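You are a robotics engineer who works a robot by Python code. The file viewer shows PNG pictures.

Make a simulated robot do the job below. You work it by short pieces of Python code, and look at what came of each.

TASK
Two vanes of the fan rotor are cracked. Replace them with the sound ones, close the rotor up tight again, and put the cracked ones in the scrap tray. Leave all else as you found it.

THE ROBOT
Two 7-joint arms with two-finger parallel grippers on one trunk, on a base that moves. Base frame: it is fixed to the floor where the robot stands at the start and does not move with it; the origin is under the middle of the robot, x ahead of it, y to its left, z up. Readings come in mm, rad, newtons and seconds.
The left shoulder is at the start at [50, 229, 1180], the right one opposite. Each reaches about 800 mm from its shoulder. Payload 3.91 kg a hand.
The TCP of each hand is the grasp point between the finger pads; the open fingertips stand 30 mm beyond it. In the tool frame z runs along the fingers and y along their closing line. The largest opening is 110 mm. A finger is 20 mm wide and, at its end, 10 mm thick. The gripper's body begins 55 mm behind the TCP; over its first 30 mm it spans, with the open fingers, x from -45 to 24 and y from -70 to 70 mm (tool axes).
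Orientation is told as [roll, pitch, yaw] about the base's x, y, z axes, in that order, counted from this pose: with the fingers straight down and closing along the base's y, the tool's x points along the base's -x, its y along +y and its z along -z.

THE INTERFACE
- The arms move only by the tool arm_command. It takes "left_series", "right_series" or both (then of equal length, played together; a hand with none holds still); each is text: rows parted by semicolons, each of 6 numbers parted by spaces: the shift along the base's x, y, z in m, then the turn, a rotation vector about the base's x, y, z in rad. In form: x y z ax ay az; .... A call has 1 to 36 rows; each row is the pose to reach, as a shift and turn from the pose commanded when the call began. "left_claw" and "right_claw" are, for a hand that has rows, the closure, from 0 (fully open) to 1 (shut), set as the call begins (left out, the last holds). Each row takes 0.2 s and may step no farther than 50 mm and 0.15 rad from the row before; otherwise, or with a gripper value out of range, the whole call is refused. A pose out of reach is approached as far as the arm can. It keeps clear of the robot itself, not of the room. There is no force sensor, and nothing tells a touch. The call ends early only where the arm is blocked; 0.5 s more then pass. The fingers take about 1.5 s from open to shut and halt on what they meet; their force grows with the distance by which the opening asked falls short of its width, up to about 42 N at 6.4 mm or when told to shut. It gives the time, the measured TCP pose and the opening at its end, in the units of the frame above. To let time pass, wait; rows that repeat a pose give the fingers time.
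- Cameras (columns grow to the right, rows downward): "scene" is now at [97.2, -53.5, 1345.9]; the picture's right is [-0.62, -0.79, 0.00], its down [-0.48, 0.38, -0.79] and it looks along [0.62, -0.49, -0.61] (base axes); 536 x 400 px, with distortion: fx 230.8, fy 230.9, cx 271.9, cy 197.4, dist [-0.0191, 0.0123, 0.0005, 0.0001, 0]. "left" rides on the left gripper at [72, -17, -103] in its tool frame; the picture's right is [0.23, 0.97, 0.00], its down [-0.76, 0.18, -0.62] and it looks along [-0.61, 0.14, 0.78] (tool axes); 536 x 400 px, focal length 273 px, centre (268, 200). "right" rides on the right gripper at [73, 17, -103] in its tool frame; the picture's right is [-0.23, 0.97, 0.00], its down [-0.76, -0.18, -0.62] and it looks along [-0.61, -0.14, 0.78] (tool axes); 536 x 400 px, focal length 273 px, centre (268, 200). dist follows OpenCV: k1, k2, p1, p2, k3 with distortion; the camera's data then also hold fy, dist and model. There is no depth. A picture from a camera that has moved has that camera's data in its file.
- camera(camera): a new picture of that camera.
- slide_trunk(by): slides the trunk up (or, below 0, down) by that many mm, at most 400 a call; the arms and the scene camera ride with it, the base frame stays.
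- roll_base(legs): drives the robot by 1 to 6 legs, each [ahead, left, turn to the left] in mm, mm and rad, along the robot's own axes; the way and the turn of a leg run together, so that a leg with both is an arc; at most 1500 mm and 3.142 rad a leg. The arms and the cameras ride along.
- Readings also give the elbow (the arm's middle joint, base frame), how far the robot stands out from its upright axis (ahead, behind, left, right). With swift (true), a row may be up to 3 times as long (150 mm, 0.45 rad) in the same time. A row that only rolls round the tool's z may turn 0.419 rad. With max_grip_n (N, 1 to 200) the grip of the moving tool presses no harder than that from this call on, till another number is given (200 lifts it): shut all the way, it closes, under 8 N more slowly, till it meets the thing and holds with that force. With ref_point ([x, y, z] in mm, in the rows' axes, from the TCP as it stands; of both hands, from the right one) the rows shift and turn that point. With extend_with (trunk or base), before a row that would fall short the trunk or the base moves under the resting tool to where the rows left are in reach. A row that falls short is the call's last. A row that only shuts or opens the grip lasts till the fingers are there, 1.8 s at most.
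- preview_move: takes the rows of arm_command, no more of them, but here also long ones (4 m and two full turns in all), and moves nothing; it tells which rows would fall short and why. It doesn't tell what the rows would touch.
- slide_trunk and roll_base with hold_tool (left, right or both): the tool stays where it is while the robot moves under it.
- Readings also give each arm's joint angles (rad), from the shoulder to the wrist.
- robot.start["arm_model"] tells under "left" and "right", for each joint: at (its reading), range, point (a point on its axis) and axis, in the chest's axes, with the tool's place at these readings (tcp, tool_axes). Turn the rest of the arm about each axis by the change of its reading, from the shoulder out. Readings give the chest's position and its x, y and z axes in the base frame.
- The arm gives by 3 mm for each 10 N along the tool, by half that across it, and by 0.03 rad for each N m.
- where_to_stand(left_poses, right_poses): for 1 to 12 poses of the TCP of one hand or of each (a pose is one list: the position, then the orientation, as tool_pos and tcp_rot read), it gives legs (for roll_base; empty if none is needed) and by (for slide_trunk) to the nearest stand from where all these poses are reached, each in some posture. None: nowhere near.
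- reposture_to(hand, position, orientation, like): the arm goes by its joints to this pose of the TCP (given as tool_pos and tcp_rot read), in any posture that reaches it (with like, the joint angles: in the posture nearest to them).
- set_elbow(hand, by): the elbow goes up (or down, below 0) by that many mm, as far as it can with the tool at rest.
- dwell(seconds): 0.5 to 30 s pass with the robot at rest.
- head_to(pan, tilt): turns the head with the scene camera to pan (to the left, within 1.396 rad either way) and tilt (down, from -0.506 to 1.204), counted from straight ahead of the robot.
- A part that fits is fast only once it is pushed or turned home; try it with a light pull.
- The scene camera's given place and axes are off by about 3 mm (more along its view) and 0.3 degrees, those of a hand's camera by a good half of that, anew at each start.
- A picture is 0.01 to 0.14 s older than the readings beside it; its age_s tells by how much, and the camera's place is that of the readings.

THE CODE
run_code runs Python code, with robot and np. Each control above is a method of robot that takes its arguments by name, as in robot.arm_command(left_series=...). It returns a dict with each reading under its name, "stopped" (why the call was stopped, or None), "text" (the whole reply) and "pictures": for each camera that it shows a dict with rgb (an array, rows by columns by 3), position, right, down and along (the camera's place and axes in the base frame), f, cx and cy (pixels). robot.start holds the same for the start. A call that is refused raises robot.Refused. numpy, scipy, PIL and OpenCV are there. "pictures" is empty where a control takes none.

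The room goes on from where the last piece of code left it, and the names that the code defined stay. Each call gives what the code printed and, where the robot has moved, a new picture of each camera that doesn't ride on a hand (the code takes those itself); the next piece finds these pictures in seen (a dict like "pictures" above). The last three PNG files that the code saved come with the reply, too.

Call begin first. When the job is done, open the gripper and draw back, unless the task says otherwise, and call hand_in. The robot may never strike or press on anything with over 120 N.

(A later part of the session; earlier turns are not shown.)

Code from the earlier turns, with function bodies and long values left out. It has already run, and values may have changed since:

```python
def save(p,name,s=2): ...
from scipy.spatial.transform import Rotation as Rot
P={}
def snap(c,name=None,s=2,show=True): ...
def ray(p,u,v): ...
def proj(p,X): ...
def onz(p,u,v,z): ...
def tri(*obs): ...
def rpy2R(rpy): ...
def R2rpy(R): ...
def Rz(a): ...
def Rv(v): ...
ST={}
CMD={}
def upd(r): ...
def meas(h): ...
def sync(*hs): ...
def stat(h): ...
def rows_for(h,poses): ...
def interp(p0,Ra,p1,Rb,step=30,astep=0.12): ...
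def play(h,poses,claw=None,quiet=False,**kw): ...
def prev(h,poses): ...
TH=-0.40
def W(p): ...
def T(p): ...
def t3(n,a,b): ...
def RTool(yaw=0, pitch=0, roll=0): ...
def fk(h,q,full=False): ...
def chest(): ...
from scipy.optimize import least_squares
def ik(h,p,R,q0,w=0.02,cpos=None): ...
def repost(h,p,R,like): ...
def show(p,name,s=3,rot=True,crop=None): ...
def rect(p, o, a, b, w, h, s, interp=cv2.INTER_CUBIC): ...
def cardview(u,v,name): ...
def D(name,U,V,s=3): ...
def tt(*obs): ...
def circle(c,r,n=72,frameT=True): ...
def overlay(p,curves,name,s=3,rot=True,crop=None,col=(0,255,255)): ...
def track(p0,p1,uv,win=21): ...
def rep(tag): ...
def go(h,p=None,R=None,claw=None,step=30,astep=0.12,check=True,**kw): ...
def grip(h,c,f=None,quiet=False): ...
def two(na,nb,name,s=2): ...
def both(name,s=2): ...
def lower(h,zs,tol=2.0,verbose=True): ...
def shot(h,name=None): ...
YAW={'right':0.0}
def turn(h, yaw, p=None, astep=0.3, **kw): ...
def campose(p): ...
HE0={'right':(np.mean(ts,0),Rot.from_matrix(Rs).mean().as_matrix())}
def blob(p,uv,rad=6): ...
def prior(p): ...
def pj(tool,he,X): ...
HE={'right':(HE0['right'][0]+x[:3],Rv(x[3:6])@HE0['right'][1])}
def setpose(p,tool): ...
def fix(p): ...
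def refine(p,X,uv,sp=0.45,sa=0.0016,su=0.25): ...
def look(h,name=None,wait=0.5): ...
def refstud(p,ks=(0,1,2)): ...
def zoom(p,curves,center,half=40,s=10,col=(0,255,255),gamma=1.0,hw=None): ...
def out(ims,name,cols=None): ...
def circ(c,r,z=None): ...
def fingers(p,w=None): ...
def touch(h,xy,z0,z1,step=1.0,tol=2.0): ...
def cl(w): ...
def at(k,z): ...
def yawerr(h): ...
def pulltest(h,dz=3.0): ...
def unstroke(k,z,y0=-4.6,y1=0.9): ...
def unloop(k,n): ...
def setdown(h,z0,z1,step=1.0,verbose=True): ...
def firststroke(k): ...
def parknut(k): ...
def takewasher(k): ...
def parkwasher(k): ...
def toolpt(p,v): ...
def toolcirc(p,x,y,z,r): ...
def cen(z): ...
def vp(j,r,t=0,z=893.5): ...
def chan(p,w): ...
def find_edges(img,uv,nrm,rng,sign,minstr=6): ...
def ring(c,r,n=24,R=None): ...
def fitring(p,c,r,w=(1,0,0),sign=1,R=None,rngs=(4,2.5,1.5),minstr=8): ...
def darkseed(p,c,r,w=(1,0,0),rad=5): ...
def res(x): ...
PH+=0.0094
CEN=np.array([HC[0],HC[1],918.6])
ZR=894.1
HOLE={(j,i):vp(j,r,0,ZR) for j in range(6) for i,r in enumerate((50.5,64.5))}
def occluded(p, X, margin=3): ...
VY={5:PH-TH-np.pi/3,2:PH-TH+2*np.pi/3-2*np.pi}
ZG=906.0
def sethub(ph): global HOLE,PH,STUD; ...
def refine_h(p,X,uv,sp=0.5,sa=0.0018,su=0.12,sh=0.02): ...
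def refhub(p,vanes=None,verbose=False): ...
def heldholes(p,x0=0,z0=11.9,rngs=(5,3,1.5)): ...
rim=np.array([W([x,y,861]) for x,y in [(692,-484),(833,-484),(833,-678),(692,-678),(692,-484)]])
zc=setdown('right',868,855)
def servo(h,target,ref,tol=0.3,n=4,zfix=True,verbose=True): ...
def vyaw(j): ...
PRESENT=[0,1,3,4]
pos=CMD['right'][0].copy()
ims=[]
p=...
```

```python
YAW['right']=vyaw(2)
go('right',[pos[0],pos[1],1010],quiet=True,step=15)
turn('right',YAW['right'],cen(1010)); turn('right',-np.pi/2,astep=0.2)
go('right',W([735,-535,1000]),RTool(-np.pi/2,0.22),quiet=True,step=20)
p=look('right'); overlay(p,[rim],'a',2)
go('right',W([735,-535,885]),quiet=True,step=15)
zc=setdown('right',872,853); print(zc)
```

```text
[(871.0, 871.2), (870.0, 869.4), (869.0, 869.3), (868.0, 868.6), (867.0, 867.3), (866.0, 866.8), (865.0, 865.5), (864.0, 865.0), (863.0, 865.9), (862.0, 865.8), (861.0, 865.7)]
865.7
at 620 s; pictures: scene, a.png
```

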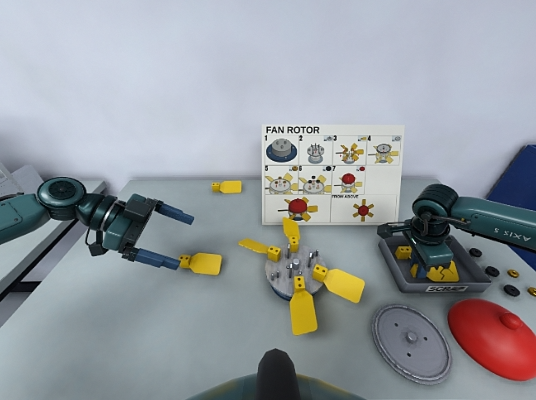

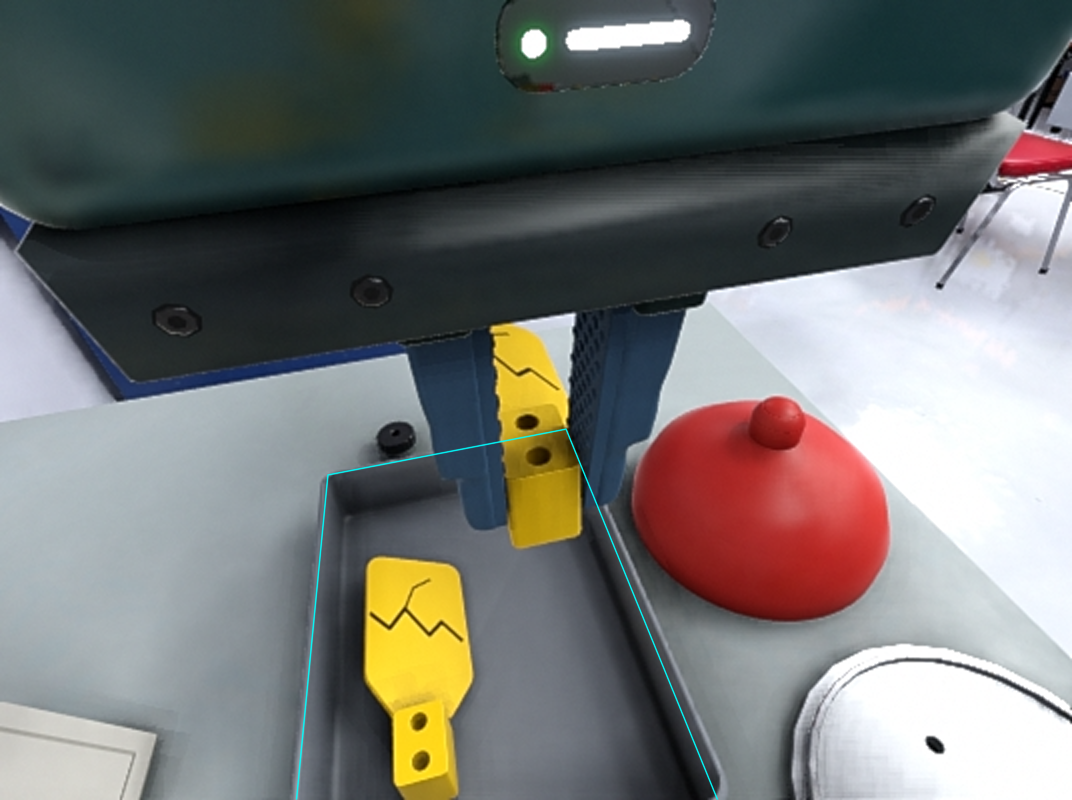

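```python
go('right',W([735,-535,865]),quiet=True); grip('right',cl(30))
go('right',W([735,-530,920]),quiet=True,step=10)
go('right',W([700,-540,1060]),RTool(-0.8),quiet=True); YAW['right']=-0.8
go('left',W([700,20,1030]),RTool(-1.0,0.3),quiet=True)
go('left',cen(1000),RTool(-1.0,0),claw=0.0); YAW['left']=-1.0
CL=[]
for y,pp in [(-1.0,cen(1000)),(-2.2,cen(1000)),(-3.4,cen(1000)),(-3.4,cen(965)),(-2.0,cen(965)),(-0.6,cen(965)),(0.5,cen(965)),(0.5,cen(1030)),(-1.0,cen(1030))]:
    turn('left',y,pp); upd(robot.dwell(seconds=0.5)); CL.append(shot('left')); print(y,ST['left_joint angles'])
ts=[];Rs=[]
for p in CL:
    c,Rc=campose(p); pm,Rm=p['meas']; ts.append(Rm.T@(c-pm)); Rs.append(Rm.T@Rc)
HE0['left']=(np.mean(ts,0),Rot.from_matrix(Rs).mean().as_matrix()); HE['left']=HE0['left']; print(HE0['left'])
cur=[circ(X,3.1) for k_,X in HOLE.items() if k_[0] in PRESENT]
out([zoom(fix(CL[i]),cur,cen(890),80,3,hw=90,col=(0,0,255)) for i in (0,3,6)],'z1')
```

```text
right width 30.3 err [ 0.32  -0.092 -0.6  ] None
left pos [579.1, -502.4, 1000.9] rot [-0.001, 0.005, -1.397] w 109.9 q [1.587, 0.079, -1.511, 1.438, 1.578, -1.635, 0.361] elb [615.0, -204.4, 1171.0] t 628.1 stopped: None
   err [ 1.538 -0.914  0.9  ] [0.005 0.002 0.003]
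-1.0 [1.585, 0.082, -1.51, 1.443, 1.578, -1.634, 0.363]
-2.2 [1.578, 0.084, -1.492, 1.447, 1.569, -1.649, -0.838]
-3.4 [1.578, 0.084, -1.492, 1.445, 1.571, -1.655, -2.042]
-3.4 [1.557, 0.089, -1.56, 1.456, 1.557, -1.581, -2.037]
-2.0 [1.539, 0.091, -1.539, 1.457, 1.536, -1.593, -0.637]
-0.6 [1.525, 0.089, -1.538, 1.457, 1.522, -1.595, 0.764]
0.5 [1.517, 0.084, -1.517, 1.452, 1.511, -1.618, 1.866]
0.5 [1.6, 0.073, -1.426, 1.436, 1.58, -1.724, 1.864]
-1.0 [1.571, 0.077, -1.41, 1.443, 1.55, -1.73, 0.363]
(array([  72.551,  -17.302, -103.01 ]), array([[ 0.227, -0.761, -0.608],
       [ 0.974,  0.178,  0.141],
       [ 0.001, -0.624,  0.781]]))
at 644 s; pictures: scene, z1.png
```

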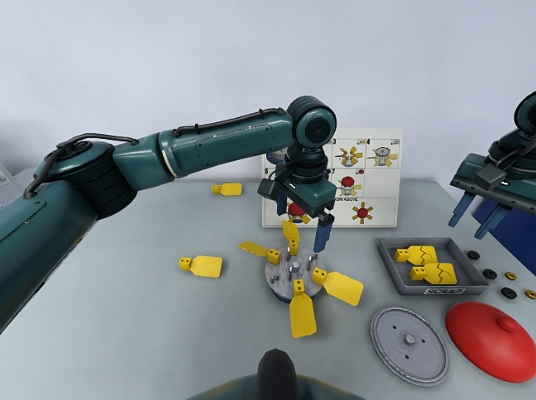

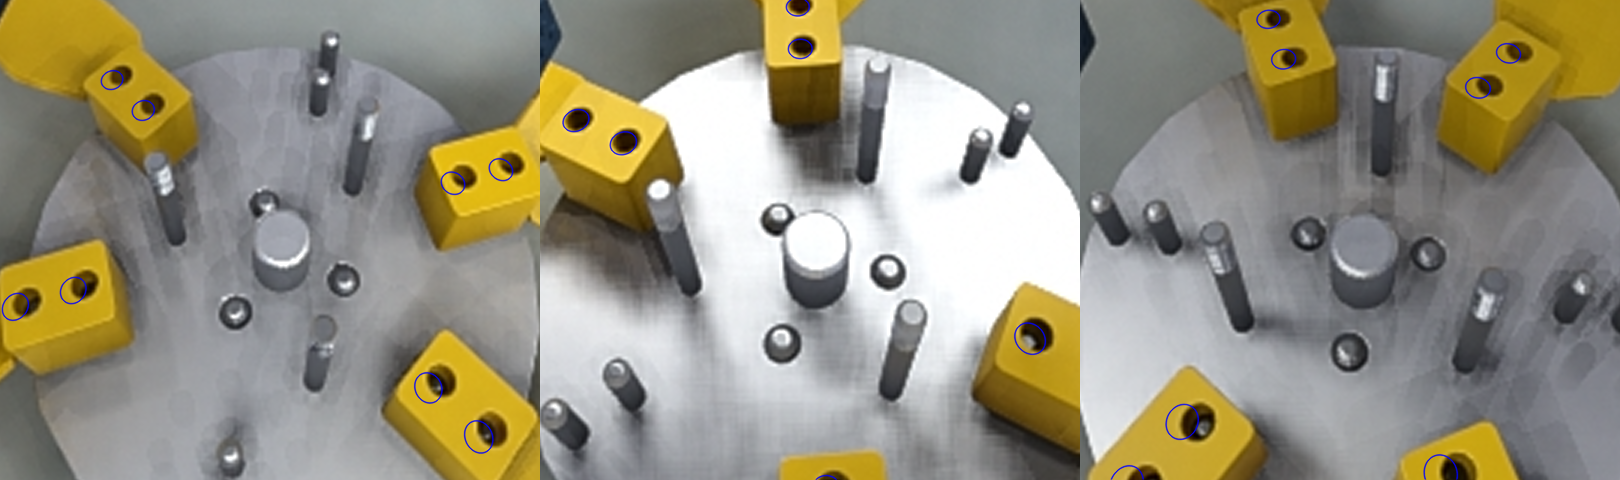

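```python
def fitring_seed(p,X,r=3.2,rad=7):
    uv=darkseed(p,X,r,rad=rad); o,d=ray(p,*uv); X2=o+d*(X[2]-o[2])/d[2]
    return fitring(p,X2,r)
OL=[]
for vi,p in enumerate(CL):
    q=fix(p)
    for key,X in HOLE.items():
        if key[0] in PRESENT and not occluded(q,X):
            f=fitring_seed(q,X)
            if f and f[2]>0.75: OL.append((vi,key,f[0]))
PL=[prior(p) for p in CL]
def res(x):
    he=(HE0['left'][0]+x[:3],Rv(x[3:6])@HE0['left'][1]); d=x[10:].reshape(-1,6)
    r=[x[:3]/2,x[3:6]/0.003,x[6:9]/0.7,[x[9]/0.003],(d[:,:3]/0.45).ravel(),(d[:,3:]/0.0016).ravel()]
    for vi,key,uv in OL:
        r.append((pj((PL[vi][0]+d[vi,:3],Rv(d[vi,3:])@PL[vi][1]),he,Rz(x[9])@(HOLE[key]-CEN)+CEN+x[6:9])[0]-uv)/0.15)
    return np.concatenate(r)
s=least_squares(res,np.zeros(10+6*len(CL)),loss='soft_l1',x_scale=np.r_[[1]*3,[.003]*3,[1]*3,.003,([1]*3+[.003]*3)*len(CL)])
print(len(OL),s.x[:10],np.std(res(s.x)[-2*len(OL):])*.15)
HE['left']=(HE0['left'][0]+s.x[:3],Rv(s.x[3:6])@HE0['left'][1])
turn('left',-np.pi/2,W([765,10,1000])); go('left',W([765,15,950]),quiet=True)
p=look('left','sp1a'); show(p,'a',3)
```

```text
68 [ 0.918  1.996  0.635 -0.     0.001  0.002 -0.205 -0.874  0.072  0.003] 0.1070133344429043
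at 647 s; pictures: scene, a.png
```

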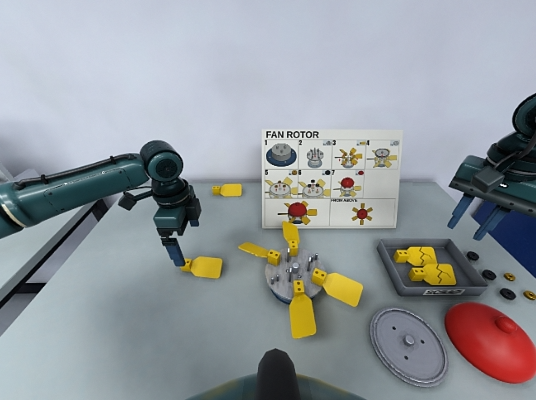

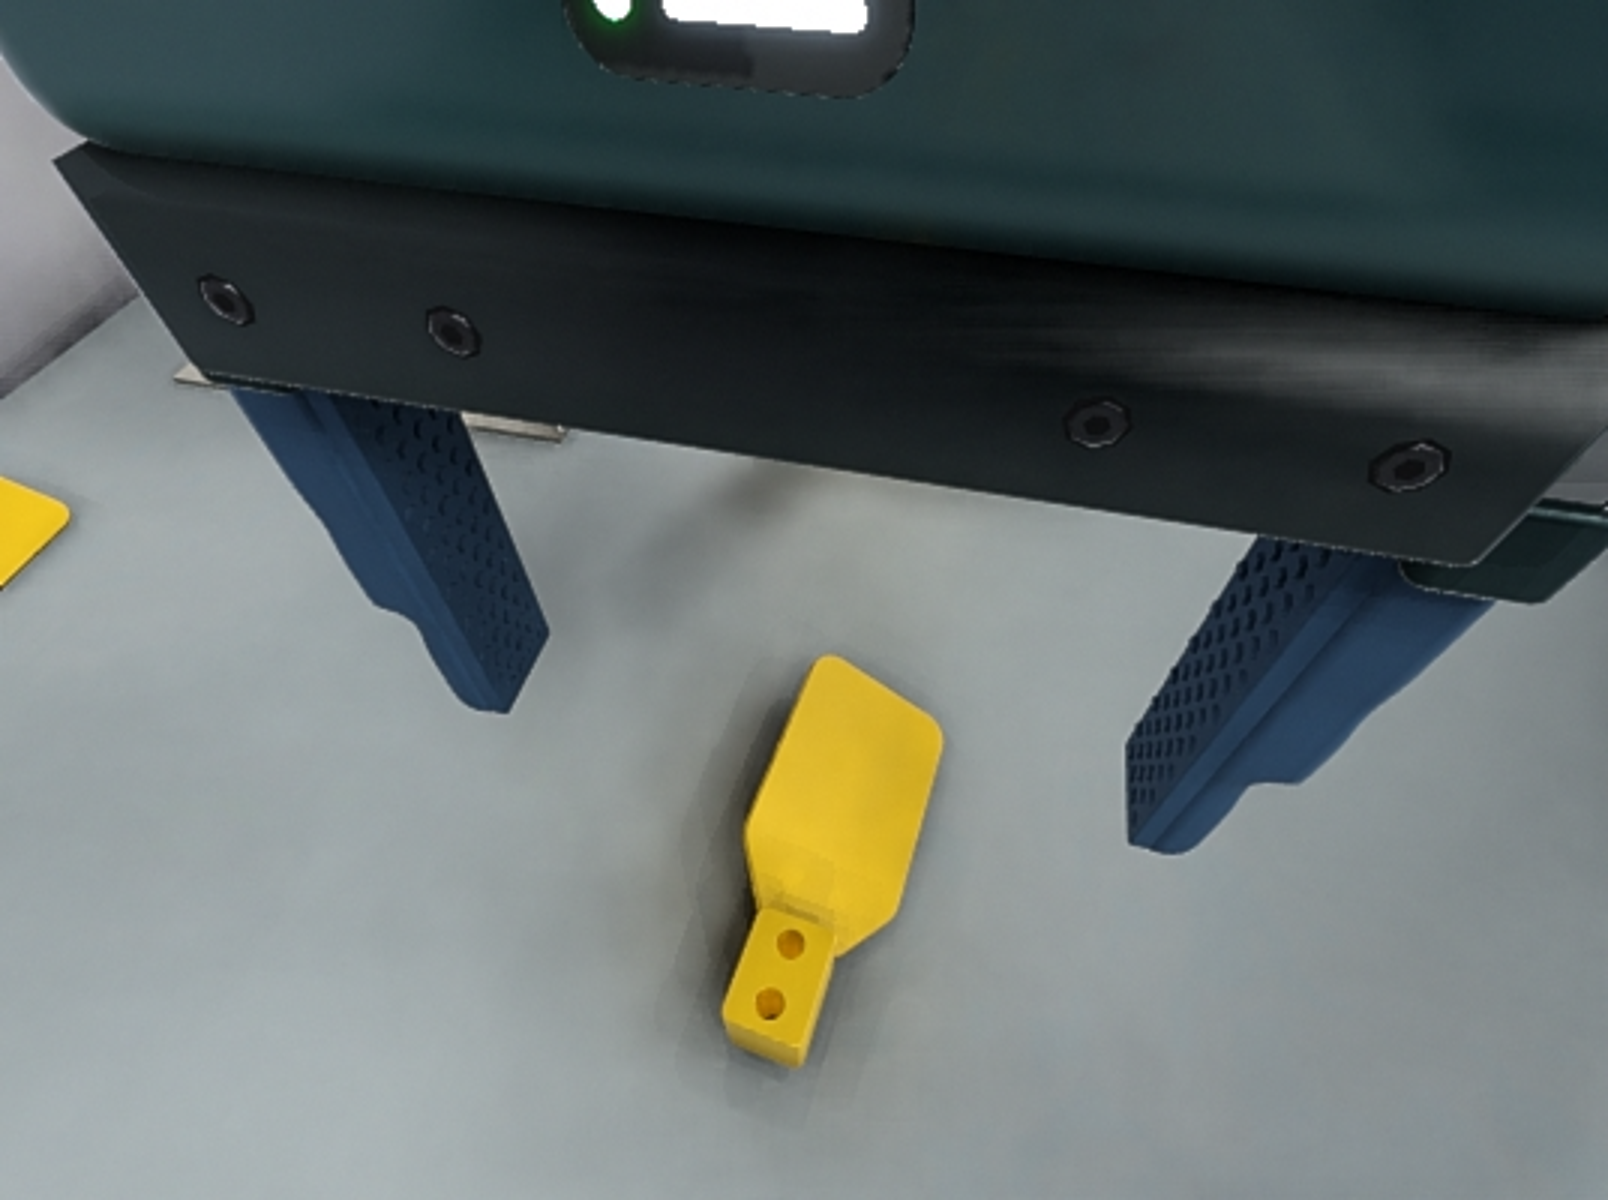

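```python
h1=onz(*D('sp1a',770,1003),848); h2=onz(*D('sp1a',790,944),848); print(T(h1),T(h2),np.linalg.norm(h1-h2))
turn('left',-0.2,W([770,25,950])); p=look('left','sp1b')
go('left',W([700,10,900]),RTool(0,0.85),quiet=True); p2=look('left','sp1c')
go('left',W([720,20,960]),RTool(-0.2,0),quiet=True)
out([zoom(q,[circ(h1,3.1),circ(h2,3.1)],W([764,0,835]),60,6,hw=100,col=(0,0,255)) for q in (p,p2)],'z1',1)
```

```text
[766.23   47.117 848.   ] [764.844  33.497 848.   ] 13.690351400408835
at 655 s; pictures: scene, z1.png
```

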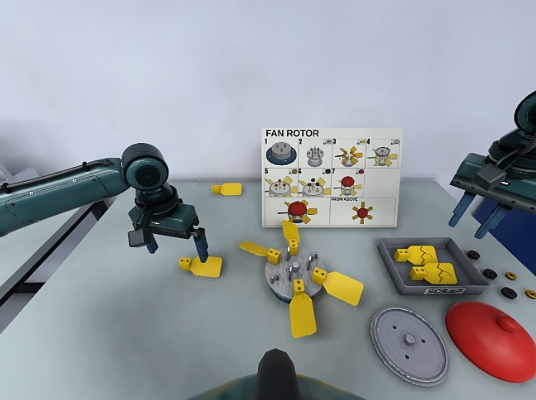

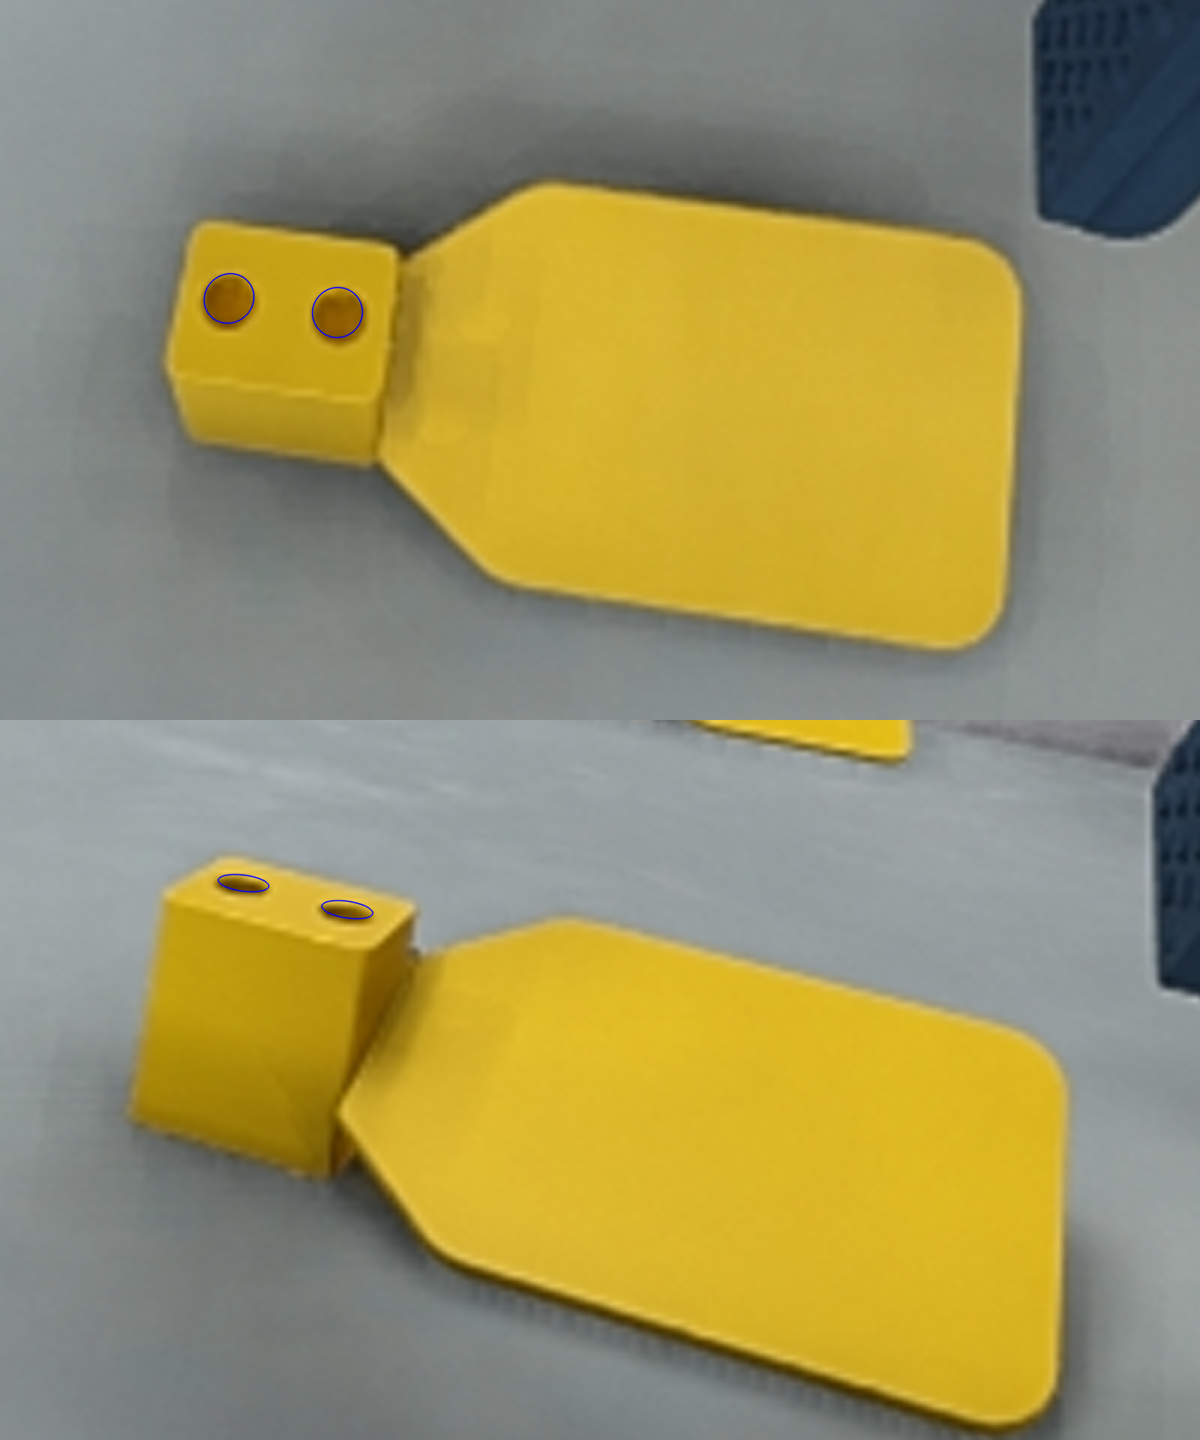

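```python
def spare_holes(p,h1,h2):
    o=[]
    for X in (h1,h2):
        f=fitring(p,X,3.15,w=(0,1,0),minstr=4); o.append(onz(p,*f[0],X[2]))
    return o
for n in ('sp1a','sp1b'):
    a,b=spare_holes(P[n],h1,h2); print(T(a),T(b),np.linalg.norm(a-b),np.arctan2(*T(b-a)[[1,0]]))
YAW['left']=-0.2
c=(h1+h2)/2; ysp=-1.66
turn('left',ysp,[c[0],c[1],930],claw=cl(36)); go('left',[c[0],c[1],885],quiet=True)
p=look('left'); a,b=spare_holes(p,h1,h2); print(T(a),T(b),np.linalg.norm(a-b),np.arctan2(*T(b-a)[[1,0]]))
c=(a+b)/2; ysp=np.arctan2(*T(b-a)[[1,0]]); c=c-(p['tool'][0]-p['cmd'][0])
turn('left',ysp,[c[0],c[1],885]); go('left',[c[0],c[1],857],step=8,quiet=True)
p0=look('left','s1_open'); grip('left',1.0); p1=look('left','s1_grip')
go('left',[c[0],c[1],900],step=8,quiet=True); p2=look('left','s1_up')
def rootbox(p,x0=0,z0=9,pit=0,y0=0):
    Rl=Rv([0,pit,0]); o=[]
    f=lambda pts: (np.array(pts,float)@Rl.T+[x0,y0,z0])@p['tool'][1].T+p['tool'][0]
    o.append(f([[14,10,0],[14,-10,0],[-14,-10,0],[-14,10,0],[14,10,0]]))
    o.append(f([[14,10,0],[14,10,28],[14,-10,28],[14,-10,0]]))
    for xx in (7,-7): o.append(f(ring([xx,0,0],3.15,25).tolist()+[[xx+3.15,0,0]]))
    return o
out([zoom(q,rootbox(q),(268,165),55,5,hw=40,col=(0,0,255)) for q in (p0,p1,p2)]+[zoom(P['v5_50'],rootbox(P['v5_50'],0.4,11),(268,165),55,5,hw=40,col=(0,0,255))],'z1')
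```

```text
[766.113  47.284 848.   ] [764.634  33.481 848.   ] 13.882029693834854 -1.6775975102619414
[765.679  47.086 848.   ] [764.204  33.179 848.   ] 13.98490785612555 -1.6765077493237457
[766.058  48.051 848.   ] [764.52   34.126 848.   ] 14.009838374868622 -1.6808160079669803
left width 19.5 err [-0.887  1.177  1.6  ] None
at 664 s; pictures: scene, z1.png
```

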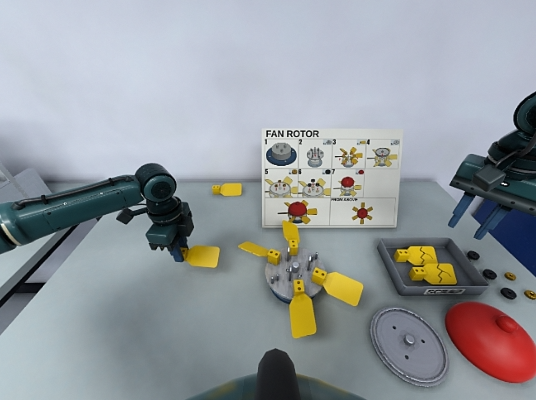

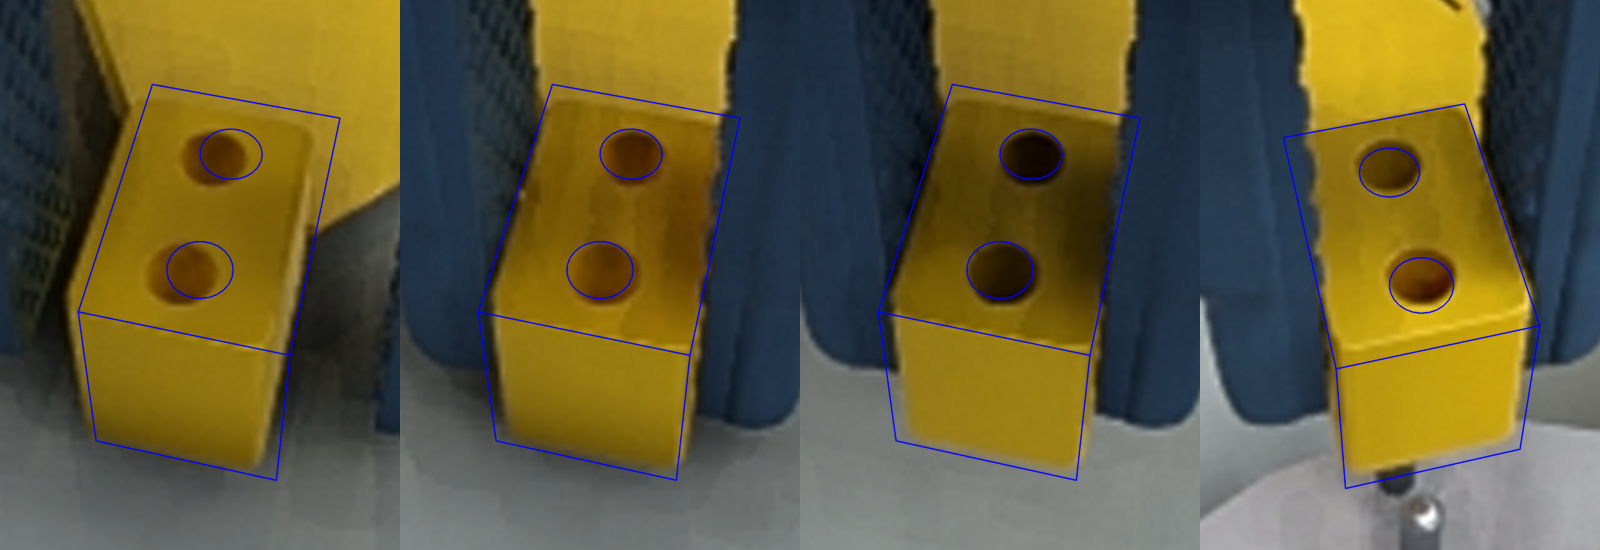

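```python
def inhand_feats(p,x0,z0):
    hs=[fitring(p,toolpt(p,[x0+xx,0,z0]),3.2,rngs=(5,3,1.5),minstr=4) for xx in (7,-7)]
    # bottom edge of the inner face: yellow -> background
    pts=np.array([toolpt(p,[x0+13,y,z0+28]) for y in np.linspace(-6,6,9)]); uv=proj(p,pts)
    t=uv[-1]-uv[0]; t/=np.linalg.norm(t); n=np.array([t[1],-t[0]]); n=n if n[1]<0 else -n
    img=chan(p,(0.5,0.5,-1))
    e,ok,st=find_edges(img,uv,np.tile(n,(9,1)),5,-1,4)
    return np.array([h[0] for h in hs]),e[ok]
def inhand_fit(p,x0,z0,sz=0.7,L=13.0,fitL=False,sp=0.1):
    hs,e=inhand_feats(p,x0,z0); I=(np.zeros(3),np.eye(3)); he=HE[p['h']]
    def f(x):
        Rl=Rv([0,x[3],0])@Rz(x[4]); o=x[:3]; LL=x[5]
        uv=pj(I,he,np.array([[7,0,0],[-7,0,0],[LL,-6,28],[LL,6,28]])@Rl.T+o)
        t=uv[3]-uv[2]; t/=np.linalg.norm(t); n=np.array([t[1],-t[0]])
        return np.r_[(uv[:2]-hs).ravel()/0.08,(e-uv[2])@n/0.4,(x[2]-z0)/sz,x[3]/sp,x[4]/0.02,(LL-L)/(3 if fitL else 0.01)]
    s=least_squares(f,[x0,0,z0,0,0,L],x_scale=[1,1,1,.02,.02,1])
    return s.x
p=P['v5_seat']; z0ref=(p['tool'][1].T@(vp(5,57.5,0,ZR)-p['tool'][0])); print(z0ref)
x=inhand_fit(P['v5_50'],0,z0ref[2],sz=0.2,fitL=True,sp=0.002); print('ref',x); LROOT=x[5]
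print(inhand_fit(P['v5_50'],0,z0ref[2],L=LROOT))
print('v2_14',inhand_fit(P['v2_14'],0,12,L=LROOT))
print('spare',inhand_fit(P['s1_up'],0,9.5,L=LROOT), P['s1_grip']['tool'][0][2]-848)
print('spare',inhand_fit(P['s1_grip'],0,9.5,L=LROOT))
for j,y in ((5,vyaw(5)),(2,vyaw(2))):
    print(j,y,ik('left',vp(j,57,0,903),RTool(y),np.r_[ST['left_joint angles'][:6],0.36+y+1]))
```

```text
[-0.769 -0.456 10.812]
ref [-0.494 -0.175 10.939  0.001 -0.006 13.505]
[-0.774 -0.242 11.373  0.006 -0.006 13.505]
v2_14 [-1.494 -0.141 12.331  0.018 -0.004 13.505]
spare [-0.67  -0.126 10.787 -0.017 -0.014 13.505] 10.212419591011098
spare [-0.484 -0.349 10.437 -0.019 -0.015 13.505]
5 -1.0170509487611739 (array([ 1.359, -0.122, -1.534,  1.09 ,  1.355, -1.529,  0.194]), np.float64(0.0003227908926779457), np.float64(6.866756638971543e-07), array([ 633.518,  -11.883, 1109.68 ]))
2 -4.158643602350967 (array([ 1.329,  0.256, -1.544,  1.673,  1.335, -1.56 , -2.745]), np.float64(7.305572671019507e-05), np.float64(1.8293710495387564e-07), array([ 630.949,  104.844, 1100.755]))
at 664 s; pictures: none, as the robot has not moved
```

```python
IH=np.array([-0.55,-0.2,10.5,-0.015,-0.012])
def slot_target(j,dz,ih):
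    Rs=RTool(vyaw(j)); Rl=Rv([0,ih[3],0])@Rz(ih[4]); Rt=Rs@Rl.T
    return vp(j,57.5,0,ZR+dz)-Rt@ih[:3],Rt
go('left',[c[0],c[1],1000],quiet=True,step=20)
turn('left',vyaw(5),vp(5,57,0,1000))
tp,tR=slot_target(5,48,IH); go('left',tp,tR,quiet=True,step=15)
p=refhub(look('left'),verbose=True)
def pins(j,zt=886):
    o=[]
    for r in (50.5,64.5): o+=[circ(vp(j,r,0,866),2.5),circ(vp(j,r,0,zt-3),2.5),np.array([vp(j,r,0,zt)])]
    return o
a=zoom(p,pins(5)+rootbox(p,IH[0],IH[2],IH[3],IH[1]),(268,150),70,6,hw=50,col=(0,0,255))
tp,tR=slot_target(5,27,IH); go('left',tp-(p['tool'][0]-p['cmd'][0]),tR,quiet=True,step=6)
p,e=servo('left',lambda:slot_target(5,27,IH),refhub,tol=0.35,n=6)
b=zoom(p,pins(5)+rootbox(p,IH[0],IH[2],IH[3],IH[1]),(268,150),70,6,hw=50,col=(0,0,255))
out([a,b],'z1'); print(inhand_fit(p,IH[0],IH[2],L=LROOT))
```

```text
n 4 rms 0.14 hub 0.0339 true-cmd [-1.444  1.623 -0.8  ] [-1.681 -1.467 -2.391]
  servo n 4 err [-0.82   0.297 -0.381] [ 0.291  1.047 -2.603]
  servo n 4 err [-0.935  0.148 -0.427] [-0.127  1.375 -3.428]
  servo n 4 err [ 0.58  -0.836 -0.433] [-0.283  0.949  5.123]
  servo n 4 err [ 0.734  0.354 -0.21 ] [-0.212 -0.211 -2.689]
  servo n 4 err [-0.272 -0.666 -0.059] [-0.406 -0.084 -2.587]
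  servo n 4 err [-0.184  0.399 -0.003] [0.886 0.57  6.237]
[-0.702 -0.105 10.874 -0.012 -0.013 13.505]
at 677 s; pictures: scene, z1.png
```

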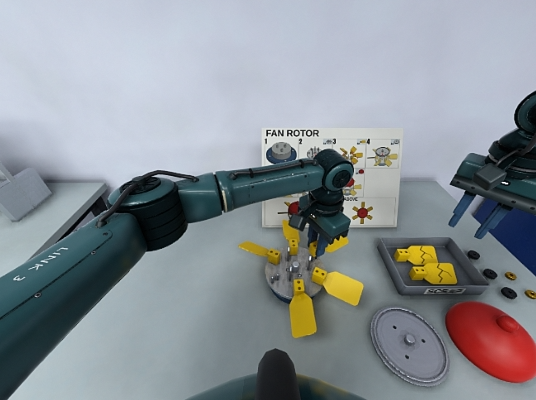

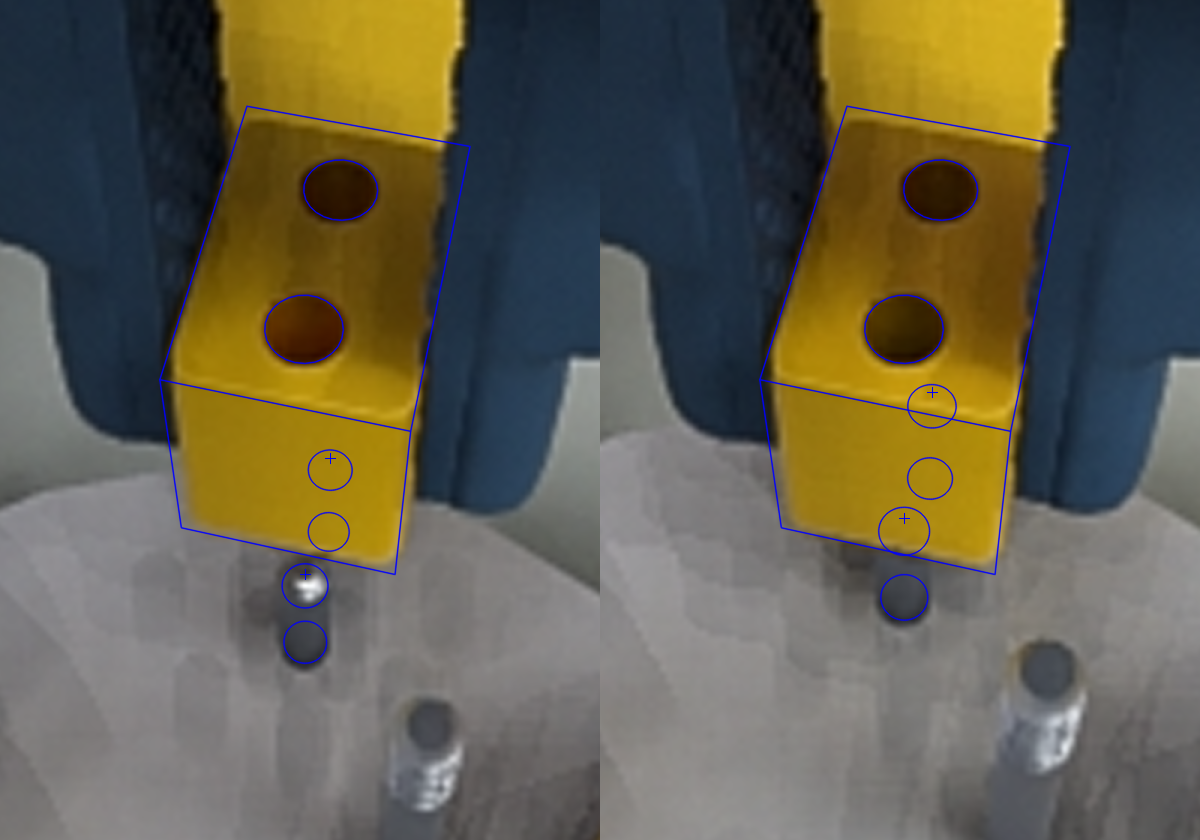

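```python
def descend(h,tgt,dzs,ref,gain=0.5,stopz=2.2,extra=None,corr_above=-1e9):
    prevdz=None
    for dz in dzs:
        p0=CMD[h][0].copy()
        if prevdz is not None:
            d=np.array([0,0,dz-prevdz],float)
            if prevdz>corr_above: d[:2]=gain*e[:2]
            go(h,p0+d,quiet=True)
        p=ref(look(h,wait=0.5)); e=tgt(dz)[0]-p['tool'][0]; prevdz=dz
        print(dz,'n',p.get('n'),'err',T(e),'hub',round(PH-TH,4),'meas-cmd z',round(meas(h)[0][2]-CMD[h][0][2],1),extra(p) if extra else '')
        if -e[2]>stopz: print('resists'); return p,False
    return p,True
ex=lambda p: inhand_fit(p,IH[0],IH[2],L=LROOT)[:5]
p,ok=descend('left',lambda dz:slot_target(5,dz,IH),[27,24,22,20,18,16,13,10],refhub,extra=ex)
out([zoom(p,pins(5)+rootbox(p,IH[0],IH[2],IH[3],IH[1]),(268,150),70,5,hw=50,col=(0,0,255))],'z1')
```

```text
27 n 4 err [-0.253  0.273 -0.027] hub 0.0334 meas-cmd z 0.6 [-0.73  -0.096 10.92  -0.012 -0.013]
24 n 4 err [-0.219  0.279  0.147] hub 0.0333 meas-cmd z 1.7 [-0.716 -0.095 10.903 -0.011 -0.013]
22 n 4 err [-0.135  0.312  0.213] hub 0.0332 meas-cmd z 0.6 [-0.76  -0.087 10.984 -0.013 -0.013]
20 n 4 err [-0.141  0.243  0.396] hub 0.0338 meas-cmd z 0.7 [-0.728 -0.096 10.937 -0.012 -0.013]
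18 n 4 err [-0.099  0.201  0.516] hub 0.0341 meas-cmd z 0.7 [-0.715 -0.096 10.913 -0.012 -0.013]
16 n 4 err [-0.091  0.207  0.177] hub 0.0336 meas-cmd z 0.1 [-0.737 -0.093 10.955 -0.013 -0.013]
13 n 4 err [ 0.052 -0.311  0.118] hub 0.0334 meas-cmd z 1.1 [-0.769 -0.086 11.002 -0.012 -0.012]
10 n 4 err [ 0.243 -0.23   0.039] hub 0.0347 meas-cmd z 1.8 [-0.74  -0.088 10.953 -0.013 -0.013]
at 684 s; pictures: scene, z1.png
```

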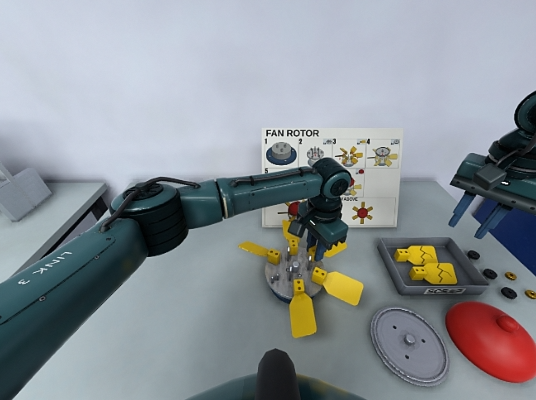

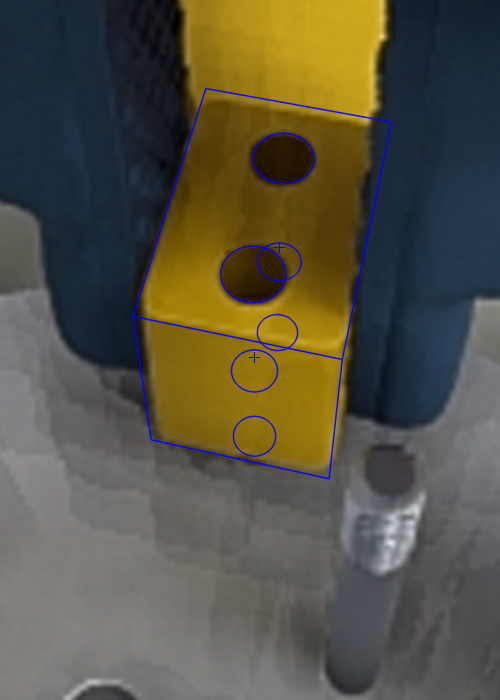

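```python
p,ok=descend('left',lambda dz:slot_target(5,dz,IH),[10,7,4,2,0,-2,-4],refhub,extra=ex,gain=0.3,stopz=3.0)
go('left',CMD['left'][0]+[0,0,3],quiet=True)
grip('left',cl(32))
p=refhub(look('left'),verbose=True)
def checkvane(p,j):
    o=[]
    for i in (0,1):
        f=fitring(p,HOLE[(j,i)],3.2); o.append(None if f is None else np.round(f[0]-proj(p,HOLE[(j,i)])[0],2))
    return o
print(checkvane(p,5))
go('left',CMD['left'][0]+[0,0,60],quiet=True,step=10)
p=refhub(look('left'),verbose=True); print(checkvane(p,5)); show(p,'a',2)
```

```text
10 n 4 err [ 0.319 -0.162 -0.112] hub 0.0348 meas-cmd z 2.0 [-0.799 -0.082 11.058 -0.013 -0.013]
7 n 4 err [ 0.394 -0.088 -0.024] hub 0.034 meas-cmd z 1.6 [-0.823 -0.077 11.077 -0.014 -0.014]
4 n 4 err [ 0.379 -0.061  0.209] hub 0.034 meas-cmd z 0.2 [-0.858 -0.074 11.124 -0.015 -0.013]
2 n 4 err [-0.006  0.033  0.313] hub 0.0346 meas-cmd z 1.5 [-0.883 -0.065 11.169 -0.016 -0.013]
0 n 4 err [-0.099 -0.016  0.062] hub 0.035 meas-cmd z 0.9 [-0.879 -0.075 11.156 -0.017 -0.012]
-2 n 4 err [-0.08   0.033 -1.903] hub 0.0348 meas-cmd z 2.9 [-0.849 -0.084 11.109 -0.017 -0.011]
-4 n 4 err [ 0.043 -0.069 -3.714] hub 0.0346 meas-cmd z 4.8 [-0.908 -0.064 11.207 -0.018 -0.011]
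resists
left width 32.4 err [-0.724  1.362  0.104] None
n 4 rms 0.2 hub 0.0344 true-cmd [-0.541  1.78   0.061] [-1.42  -2.647  0.513]
[array([0.03, 0.4 ]), array([ 0.06, -0.06])]
n 4 rms 0.11 hub 0.0344 true-cmd [-0.398  1.165 -0.237] [-1.864 -2.306 -0.068]
[array([0.12, 0.32]), array([ 0.01, -0.07])]
at 694 s; pictures: scene, a.png
```

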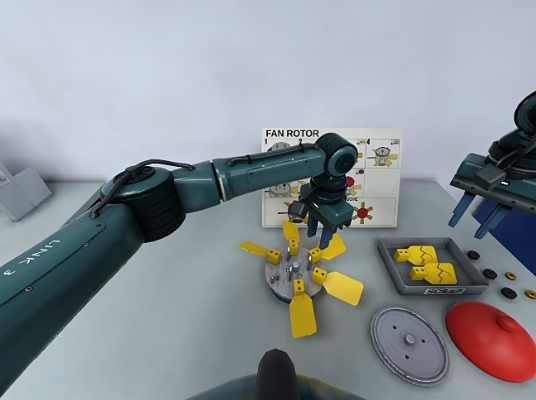

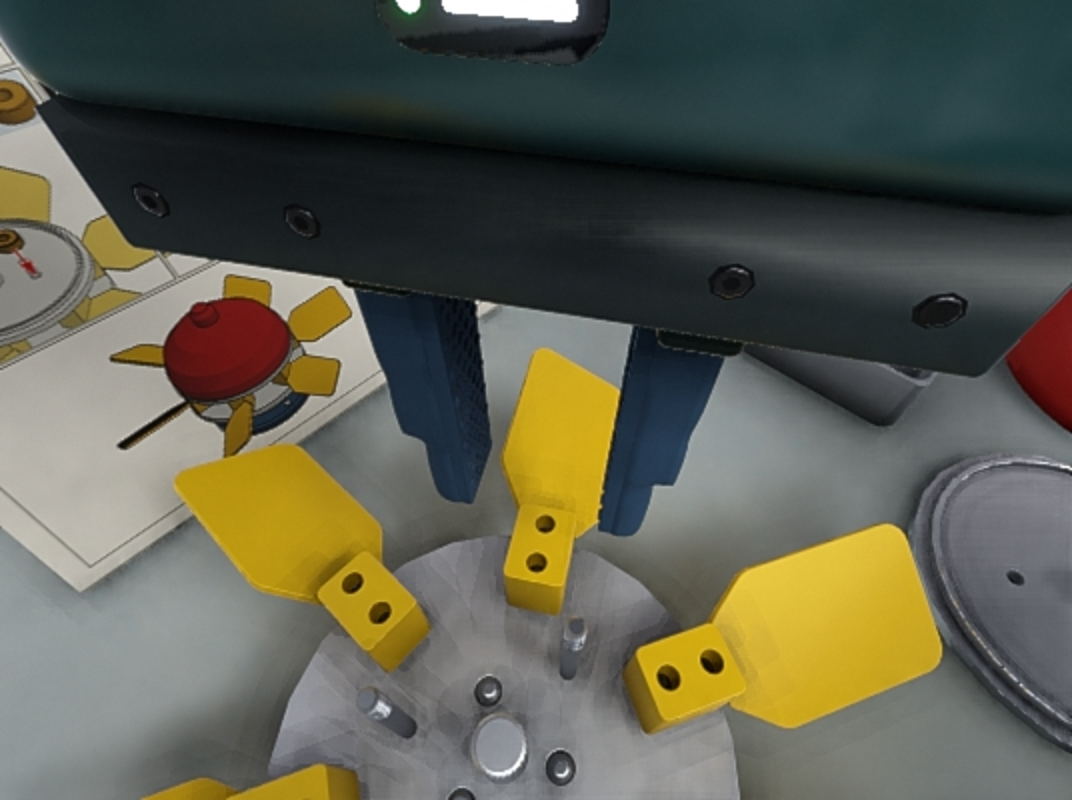

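```python
PRESENT=[0,1,3,4,5]
go('left',vp(5,57,0,1010),quiet=True)
go('left',W([800,0,1010]),RTool(0,0.4),quiet=True)
go('left',W([980,0,930]),RTool(0,0.8),quiet=False)
p=look('left','sp2a'); show(p,'a',3)
print(robot.where_to_stand(left_poses=[list(map(float,W([1090,30,858])))+list(map(float,R2rpy(RTool(-np.pi/2))))])['text'])
```

```text
left pos [901.9, -380.6, 928.1] rot [0.006, -0.8, -0.403] w 32.4 q [1.295, 0.511, -1.463, 1.23, 0.714, -0.916, 0.969] elb [628.3, -67.2, 1096.9] t 699.4 stopped: None
   err [-0.74  1.03 -1.9 ] [ 0.004 -0.002  0.001]
legs: [[0.0, 225.0, 0.0], [0.0, 0.0, -1.571]]
by: -100.0
at 700 s; pictures: scene, a.png
```

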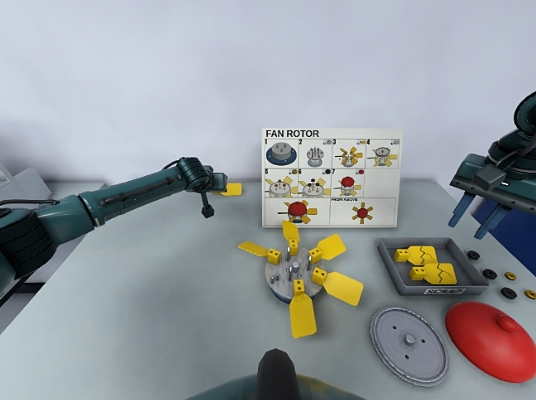

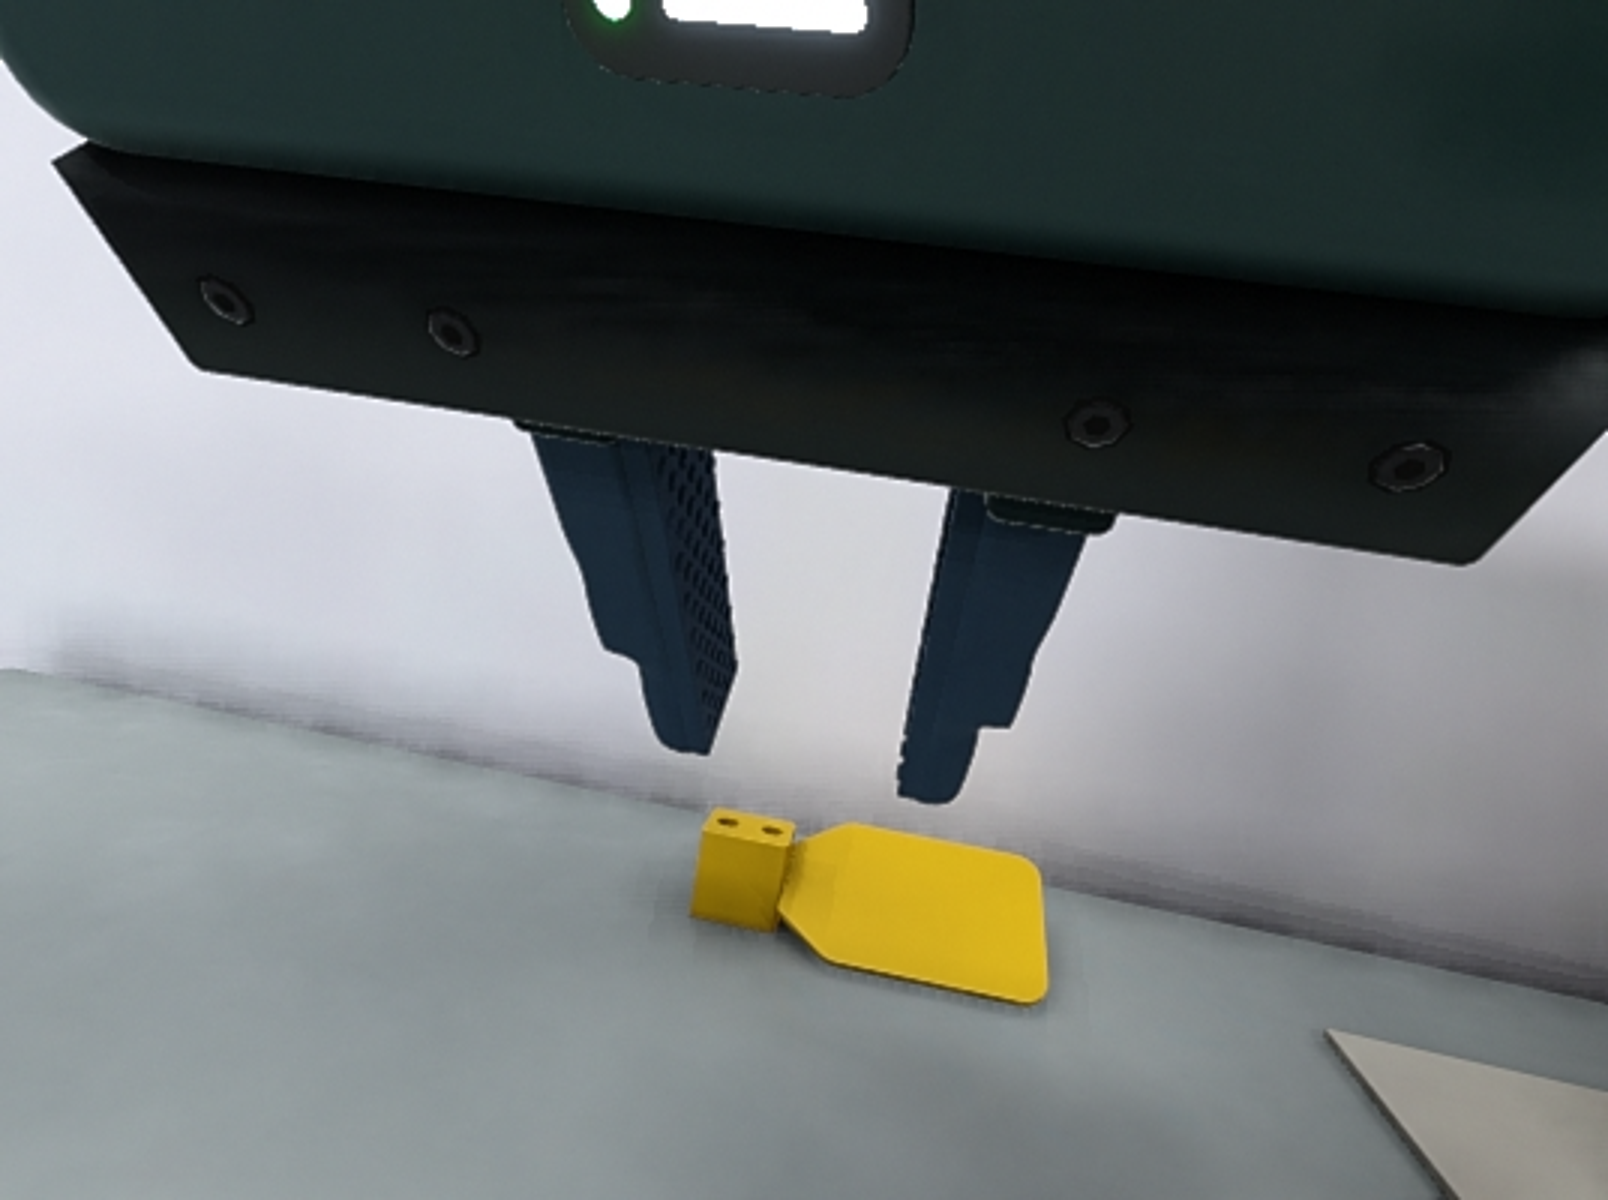

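```python
g1=onz(*D('sp2a',728,821),848); g2=onz(*D('sp2a',772,830),848); print(T(g1),T(g2),np.linalg.norm(g1-g2))
print('bottom',T(onz(*D('sp2a',691,915),820)),T(onz(*D('sp2a',775,932),820)),T(onz(*D('sp2a',1030,1005),820)))
print('edge',[T(onz(*D('sp2a',U,V),820)) for U,V in [(10,668),(400,748),(680,806),(1100,897),(1600,1005)]])
print('card foot',T(onz(*D('sp2a',1325,1030),822)))
print(T(ST['chest position']),ST['robot x, y, heading'],T(ST['robot x, y, heading'][:2]+[0]))
# wall: where it meets the floor, seen under the table in s2
print([T(onz(P['s2'],U/3,V/3,0)) for U,V in [(700,900),(900,900)]])
show(P['s2'],'a',5,rot=False,crop=(120,250,420,400))
```

```text
[1097.482   32.081  848.   ] [1097.998   17.941  848.   ] 14.149753061509253
bottom [1088.102   37.144  820.   ] [1089.829   10.887  820.   ] [1083.183  -64.974  820.   ]
edge [array([1160.462,  383.139,  820.   ]), array([1166.814,  191.921,  820.   ]), array([1170.367,   67.186,  820.   ]), array([1171.28, -101.31,  820.  ]), array([1172.515, -274.337,  820.   ])]
card foot [1104.343 -152.369  822.   ]
[ 285.721 -183.522 1171.1  ] [189.8, -278.6, -0.399] [ 283.309 -182.696    0.   ]
[array([897.64 ,  42.717,   0.   ]), array([ 893.437, -361.347,    0.   ])]
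at 700 s; pictures: a.png
```

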